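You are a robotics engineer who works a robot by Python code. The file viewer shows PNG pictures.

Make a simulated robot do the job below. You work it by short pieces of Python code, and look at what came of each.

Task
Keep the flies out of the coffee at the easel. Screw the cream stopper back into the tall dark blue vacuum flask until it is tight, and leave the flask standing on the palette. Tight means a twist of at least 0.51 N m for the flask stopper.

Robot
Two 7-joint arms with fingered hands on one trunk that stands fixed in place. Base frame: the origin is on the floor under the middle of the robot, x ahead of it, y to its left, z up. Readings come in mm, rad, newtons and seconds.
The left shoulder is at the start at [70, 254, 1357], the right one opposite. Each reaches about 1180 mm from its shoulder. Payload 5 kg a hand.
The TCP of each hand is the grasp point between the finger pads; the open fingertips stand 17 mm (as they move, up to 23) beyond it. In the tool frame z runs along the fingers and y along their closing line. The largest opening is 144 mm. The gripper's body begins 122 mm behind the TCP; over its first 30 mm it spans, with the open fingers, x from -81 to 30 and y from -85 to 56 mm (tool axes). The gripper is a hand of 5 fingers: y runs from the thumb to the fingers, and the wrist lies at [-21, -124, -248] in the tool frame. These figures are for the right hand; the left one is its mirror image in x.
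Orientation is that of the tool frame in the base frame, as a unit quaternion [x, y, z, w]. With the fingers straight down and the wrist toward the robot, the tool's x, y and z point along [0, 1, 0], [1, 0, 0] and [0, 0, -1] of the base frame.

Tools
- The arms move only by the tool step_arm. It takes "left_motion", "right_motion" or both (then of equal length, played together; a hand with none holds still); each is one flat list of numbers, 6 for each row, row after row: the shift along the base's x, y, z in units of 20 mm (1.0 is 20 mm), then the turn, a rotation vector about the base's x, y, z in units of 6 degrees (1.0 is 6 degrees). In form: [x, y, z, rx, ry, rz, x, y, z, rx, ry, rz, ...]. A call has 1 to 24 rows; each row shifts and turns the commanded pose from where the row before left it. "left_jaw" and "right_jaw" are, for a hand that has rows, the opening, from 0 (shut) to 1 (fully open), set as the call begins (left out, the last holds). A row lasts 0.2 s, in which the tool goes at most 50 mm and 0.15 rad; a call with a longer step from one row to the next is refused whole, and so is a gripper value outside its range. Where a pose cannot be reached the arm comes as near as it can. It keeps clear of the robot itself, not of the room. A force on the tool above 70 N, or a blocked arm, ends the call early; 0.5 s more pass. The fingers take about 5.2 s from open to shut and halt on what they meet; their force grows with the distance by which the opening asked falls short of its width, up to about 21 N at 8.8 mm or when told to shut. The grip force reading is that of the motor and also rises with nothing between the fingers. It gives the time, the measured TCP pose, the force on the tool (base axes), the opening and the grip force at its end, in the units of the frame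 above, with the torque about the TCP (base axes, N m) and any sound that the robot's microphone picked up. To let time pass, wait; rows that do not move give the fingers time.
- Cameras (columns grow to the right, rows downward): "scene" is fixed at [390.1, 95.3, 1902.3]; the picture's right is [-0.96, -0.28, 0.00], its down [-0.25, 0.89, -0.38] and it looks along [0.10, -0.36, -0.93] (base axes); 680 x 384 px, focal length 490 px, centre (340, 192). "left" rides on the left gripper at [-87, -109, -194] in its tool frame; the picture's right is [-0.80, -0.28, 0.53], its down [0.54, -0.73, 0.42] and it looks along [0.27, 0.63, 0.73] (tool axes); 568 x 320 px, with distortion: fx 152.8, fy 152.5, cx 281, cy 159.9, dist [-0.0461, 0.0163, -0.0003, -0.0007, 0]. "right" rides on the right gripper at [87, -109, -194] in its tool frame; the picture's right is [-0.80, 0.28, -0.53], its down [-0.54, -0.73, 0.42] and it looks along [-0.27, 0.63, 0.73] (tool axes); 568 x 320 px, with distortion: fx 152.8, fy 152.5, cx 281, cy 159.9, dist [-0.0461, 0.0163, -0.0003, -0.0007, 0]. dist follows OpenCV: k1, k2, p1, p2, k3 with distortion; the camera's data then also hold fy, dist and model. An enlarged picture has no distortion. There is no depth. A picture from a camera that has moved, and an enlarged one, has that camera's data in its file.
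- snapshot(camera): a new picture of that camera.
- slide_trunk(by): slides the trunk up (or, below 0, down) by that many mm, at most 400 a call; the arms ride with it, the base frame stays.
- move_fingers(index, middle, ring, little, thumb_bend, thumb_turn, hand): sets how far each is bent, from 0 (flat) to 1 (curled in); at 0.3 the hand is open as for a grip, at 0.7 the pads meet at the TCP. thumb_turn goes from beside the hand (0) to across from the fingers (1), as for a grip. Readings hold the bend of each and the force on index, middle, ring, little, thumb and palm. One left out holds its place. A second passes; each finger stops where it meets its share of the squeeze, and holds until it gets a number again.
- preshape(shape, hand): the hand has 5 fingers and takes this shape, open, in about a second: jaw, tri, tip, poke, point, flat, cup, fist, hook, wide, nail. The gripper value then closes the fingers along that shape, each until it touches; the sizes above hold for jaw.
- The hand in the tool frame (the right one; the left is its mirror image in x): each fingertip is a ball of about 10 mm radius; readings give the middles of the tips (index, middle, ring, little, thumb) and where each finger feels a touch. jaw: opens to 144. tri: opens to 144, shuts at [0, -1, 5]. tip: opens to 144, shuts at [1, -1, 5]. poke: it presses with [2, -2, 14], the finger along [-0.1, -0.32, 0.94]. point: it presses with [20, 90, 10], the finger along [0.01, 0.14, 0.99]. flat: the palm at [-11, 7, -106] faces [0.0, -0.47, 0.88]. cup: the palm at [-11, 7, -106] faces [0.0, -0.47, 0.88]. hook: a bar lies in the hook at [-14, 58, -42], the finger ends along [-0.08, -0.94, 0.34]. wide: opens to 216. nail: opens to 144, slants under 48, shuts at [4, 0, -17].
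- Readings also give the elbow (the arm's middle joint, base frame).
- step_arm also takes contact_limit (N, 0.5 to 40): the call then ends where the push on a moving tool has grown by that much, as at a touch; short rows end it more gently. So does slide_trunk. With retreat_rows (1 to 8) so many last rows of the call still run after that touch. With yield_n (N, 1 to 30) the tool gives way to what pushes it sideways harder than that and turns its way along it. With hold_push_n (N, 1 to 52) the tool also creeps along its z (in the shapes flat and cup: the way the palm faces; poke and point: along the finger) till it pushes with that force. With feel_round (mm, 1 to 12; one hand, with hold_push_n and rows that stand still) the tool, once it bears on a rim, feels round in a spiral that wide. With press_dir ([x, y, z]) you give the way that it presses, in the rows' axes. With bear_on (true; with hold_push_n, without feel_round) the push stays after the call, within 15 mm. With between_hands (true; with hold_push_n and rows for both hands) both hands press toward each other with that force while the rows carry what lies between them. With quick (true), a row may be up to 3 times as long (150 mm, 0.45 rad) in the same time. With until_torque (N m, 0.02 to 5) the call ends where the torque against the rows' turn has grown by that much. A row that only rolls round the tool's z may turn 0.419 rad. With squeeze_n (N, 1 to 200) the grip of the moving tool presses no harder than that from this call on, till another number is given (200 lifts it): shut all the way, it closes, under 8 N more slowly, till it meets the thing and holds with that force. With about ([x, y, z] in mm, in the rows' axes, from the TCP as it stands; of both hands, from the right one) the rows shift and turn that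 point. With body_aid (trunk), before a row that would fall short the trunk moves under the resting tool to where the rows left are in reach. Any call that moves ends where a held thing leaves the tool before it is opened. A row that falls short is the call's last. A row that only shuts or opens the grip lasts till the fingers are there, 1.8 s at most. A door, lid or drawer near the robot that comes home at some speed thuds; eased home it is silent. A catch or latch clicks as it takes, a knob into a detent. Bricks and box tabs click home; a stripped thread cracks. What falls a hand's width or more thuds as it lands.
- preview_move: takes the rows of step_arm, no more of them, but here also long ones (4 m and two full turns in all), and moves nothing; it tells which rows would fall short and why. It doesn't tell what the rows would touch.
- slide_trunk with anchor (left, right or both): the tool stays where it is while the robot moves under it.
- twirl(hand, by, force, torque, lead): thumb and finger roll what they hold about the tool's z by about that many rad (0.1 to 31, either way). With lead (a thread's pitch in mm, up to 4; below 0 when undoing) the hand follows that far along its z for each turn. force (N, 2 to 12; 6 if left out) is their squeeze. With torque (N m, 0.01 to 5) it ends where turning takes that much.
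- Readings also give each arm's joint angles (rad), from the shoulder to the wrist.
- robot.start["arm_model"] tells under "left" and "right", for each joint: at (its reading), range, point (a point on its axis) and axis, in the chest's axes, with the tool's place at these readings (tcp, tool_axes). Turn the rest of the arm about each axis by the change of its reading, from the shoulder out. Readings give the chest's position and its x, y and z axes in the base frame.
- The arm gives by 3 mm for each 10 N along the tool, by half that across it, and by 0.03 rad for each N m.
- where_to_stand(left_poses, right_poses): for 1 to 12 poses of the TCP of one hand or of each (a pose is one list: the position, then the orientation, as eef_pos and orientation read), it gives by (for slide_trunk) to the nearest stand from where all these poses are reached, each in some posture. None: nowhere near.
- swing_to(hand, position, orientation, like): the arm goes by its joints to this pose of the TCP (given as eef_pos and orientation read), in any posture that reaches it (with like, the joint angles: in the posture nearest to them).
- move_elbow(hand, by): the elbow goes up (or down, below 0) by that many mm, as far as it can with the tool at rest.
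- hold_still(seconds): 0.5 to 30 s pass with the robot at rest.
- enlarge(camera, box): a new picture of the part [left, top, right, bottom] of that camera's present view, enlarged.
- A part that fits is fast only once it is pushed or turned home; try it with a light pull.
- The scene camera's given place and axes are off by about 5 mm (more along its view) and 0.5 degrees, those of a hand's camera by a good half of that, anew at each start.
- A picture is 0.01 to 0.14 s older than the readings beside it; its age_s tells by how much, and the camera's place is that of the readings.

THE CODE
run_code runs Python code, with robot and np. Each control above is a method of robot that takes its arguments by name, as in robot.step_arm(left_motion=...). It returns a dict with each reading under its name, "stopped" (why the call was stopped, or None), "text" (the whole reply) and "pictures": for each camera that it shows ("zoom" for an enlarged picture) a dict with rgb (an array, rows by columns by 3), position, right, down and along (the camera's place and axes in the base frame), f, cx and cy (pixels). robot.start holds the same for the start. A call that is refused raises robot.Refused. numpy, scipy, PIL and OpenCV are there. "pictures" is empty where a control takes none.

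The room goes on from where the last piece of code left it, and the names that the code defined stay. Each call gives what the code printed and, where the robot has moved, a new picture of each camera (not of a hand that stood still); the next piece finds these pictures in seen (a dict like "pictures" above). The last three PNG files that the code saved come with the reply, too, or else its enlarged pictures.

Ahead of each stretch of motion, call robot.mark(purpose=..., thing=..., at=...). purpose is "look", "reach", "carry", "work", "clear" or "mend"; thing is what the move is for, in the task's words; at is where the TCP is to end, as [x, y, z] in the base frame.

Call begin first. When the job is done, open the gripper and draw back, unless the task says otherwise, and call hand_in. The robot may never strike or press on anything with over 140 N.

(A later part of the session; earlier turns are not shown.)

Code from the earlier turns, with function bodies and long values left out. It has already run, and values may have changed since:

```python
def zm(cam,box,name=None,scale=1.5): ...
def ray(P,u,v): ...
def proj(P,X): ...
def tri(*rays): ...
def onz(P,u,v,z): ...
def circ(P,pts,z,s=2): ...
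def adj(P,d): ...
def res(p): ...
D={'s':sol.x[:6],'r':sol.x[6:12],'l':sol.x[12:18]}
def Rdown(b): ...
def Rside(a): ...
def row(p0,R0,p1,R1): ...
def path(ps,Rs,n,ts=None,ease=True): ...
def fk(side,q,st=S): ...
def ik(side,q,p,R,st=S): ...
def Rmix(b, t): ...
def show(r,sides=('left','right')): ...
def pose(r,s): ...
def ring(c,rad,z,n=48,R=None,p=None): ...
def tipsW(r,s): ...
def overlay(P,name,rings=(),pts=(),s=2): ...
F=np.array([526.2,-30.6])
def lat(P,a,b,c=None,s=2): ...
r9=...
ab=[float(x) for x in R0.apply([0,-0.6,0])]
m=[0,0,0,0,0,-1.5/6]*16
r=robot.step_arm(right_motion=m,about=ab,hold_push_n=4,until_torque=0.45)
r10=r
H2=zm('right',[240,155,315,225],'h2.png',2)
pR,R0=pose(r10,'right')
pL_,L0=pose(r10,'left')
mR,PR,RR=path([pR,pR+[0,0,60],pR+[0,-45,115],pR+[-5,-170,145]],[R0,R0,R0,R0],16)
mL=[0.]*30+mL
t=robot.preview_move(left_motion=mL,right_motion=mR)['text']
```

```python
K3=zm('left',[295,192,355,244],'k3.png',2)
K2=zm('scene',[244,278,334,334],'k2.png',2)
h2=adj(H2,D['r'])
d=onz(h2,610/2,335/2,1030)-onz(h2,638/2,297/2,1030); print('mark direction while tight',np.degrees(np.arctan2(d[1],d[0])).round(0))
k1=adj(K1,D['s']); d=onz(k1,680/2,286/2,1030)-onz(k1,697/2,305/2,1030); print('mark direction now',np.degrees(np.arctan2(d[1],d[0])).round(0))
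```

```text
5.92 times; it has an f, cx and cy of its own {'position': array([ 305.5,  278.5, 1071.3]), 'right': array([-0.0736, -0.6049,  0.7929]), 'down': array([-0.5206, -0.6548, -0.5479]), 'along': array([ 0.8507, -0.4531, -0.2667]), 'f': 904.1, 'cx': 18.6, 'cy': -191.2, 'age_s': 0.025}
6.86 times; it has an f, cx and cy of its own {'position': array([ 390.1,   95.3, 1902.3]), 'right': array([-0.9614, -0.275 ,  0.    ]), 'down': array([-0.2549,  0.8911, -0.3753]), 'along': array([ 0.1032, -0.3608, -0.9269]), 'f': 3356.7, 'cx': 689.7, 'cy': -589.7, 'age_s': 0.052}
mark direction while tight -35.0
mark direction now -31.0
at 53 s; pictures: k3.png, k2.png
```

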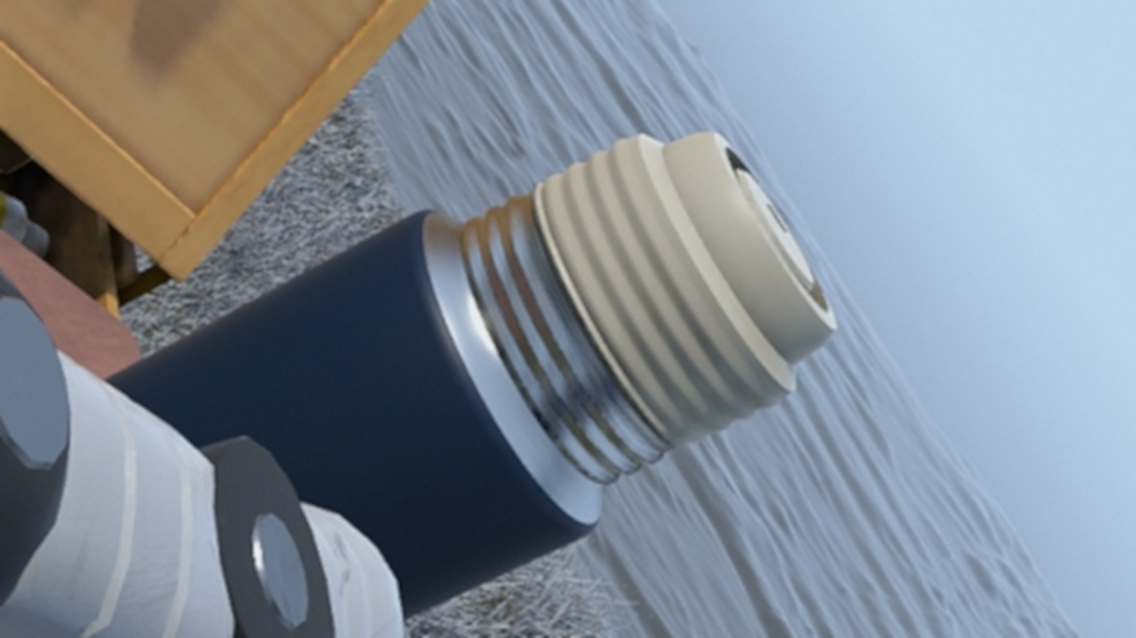

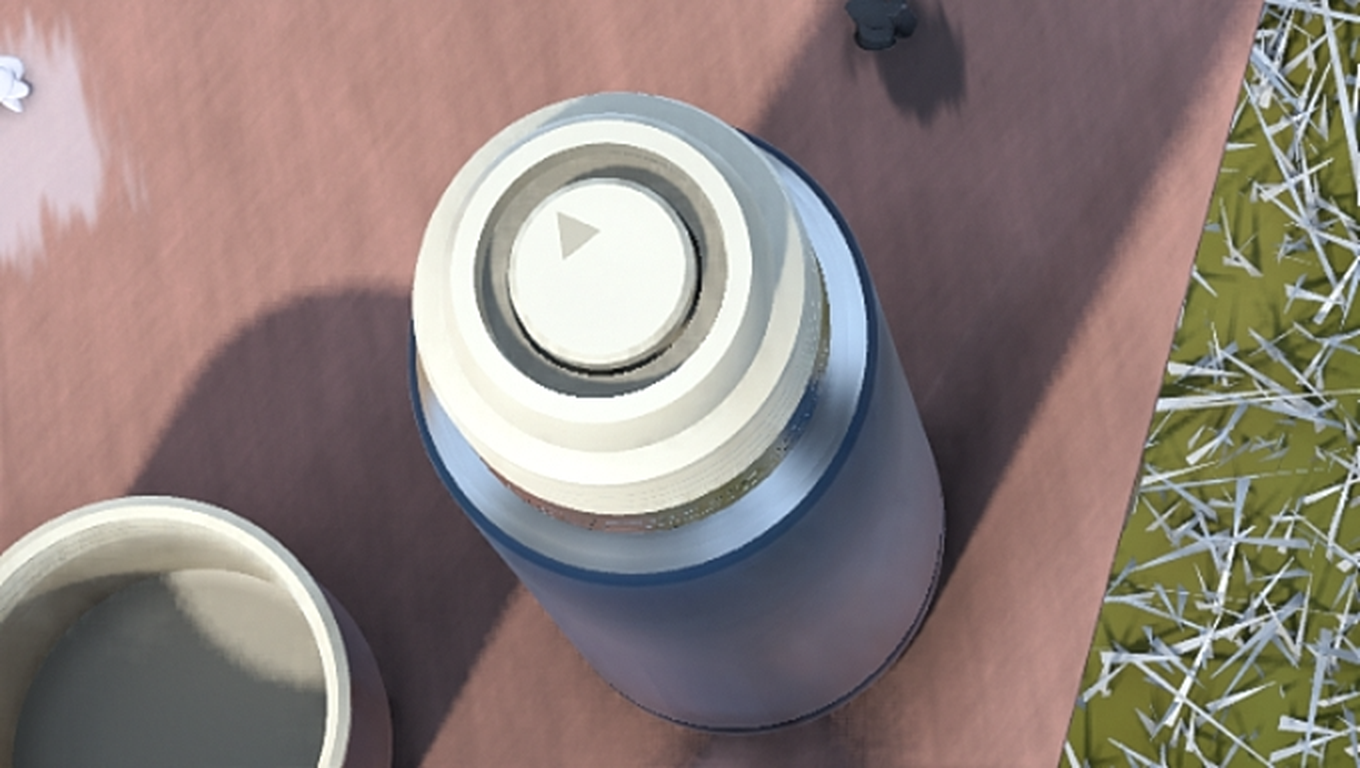

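Request:
hand_in()

```text
Handed in.
```

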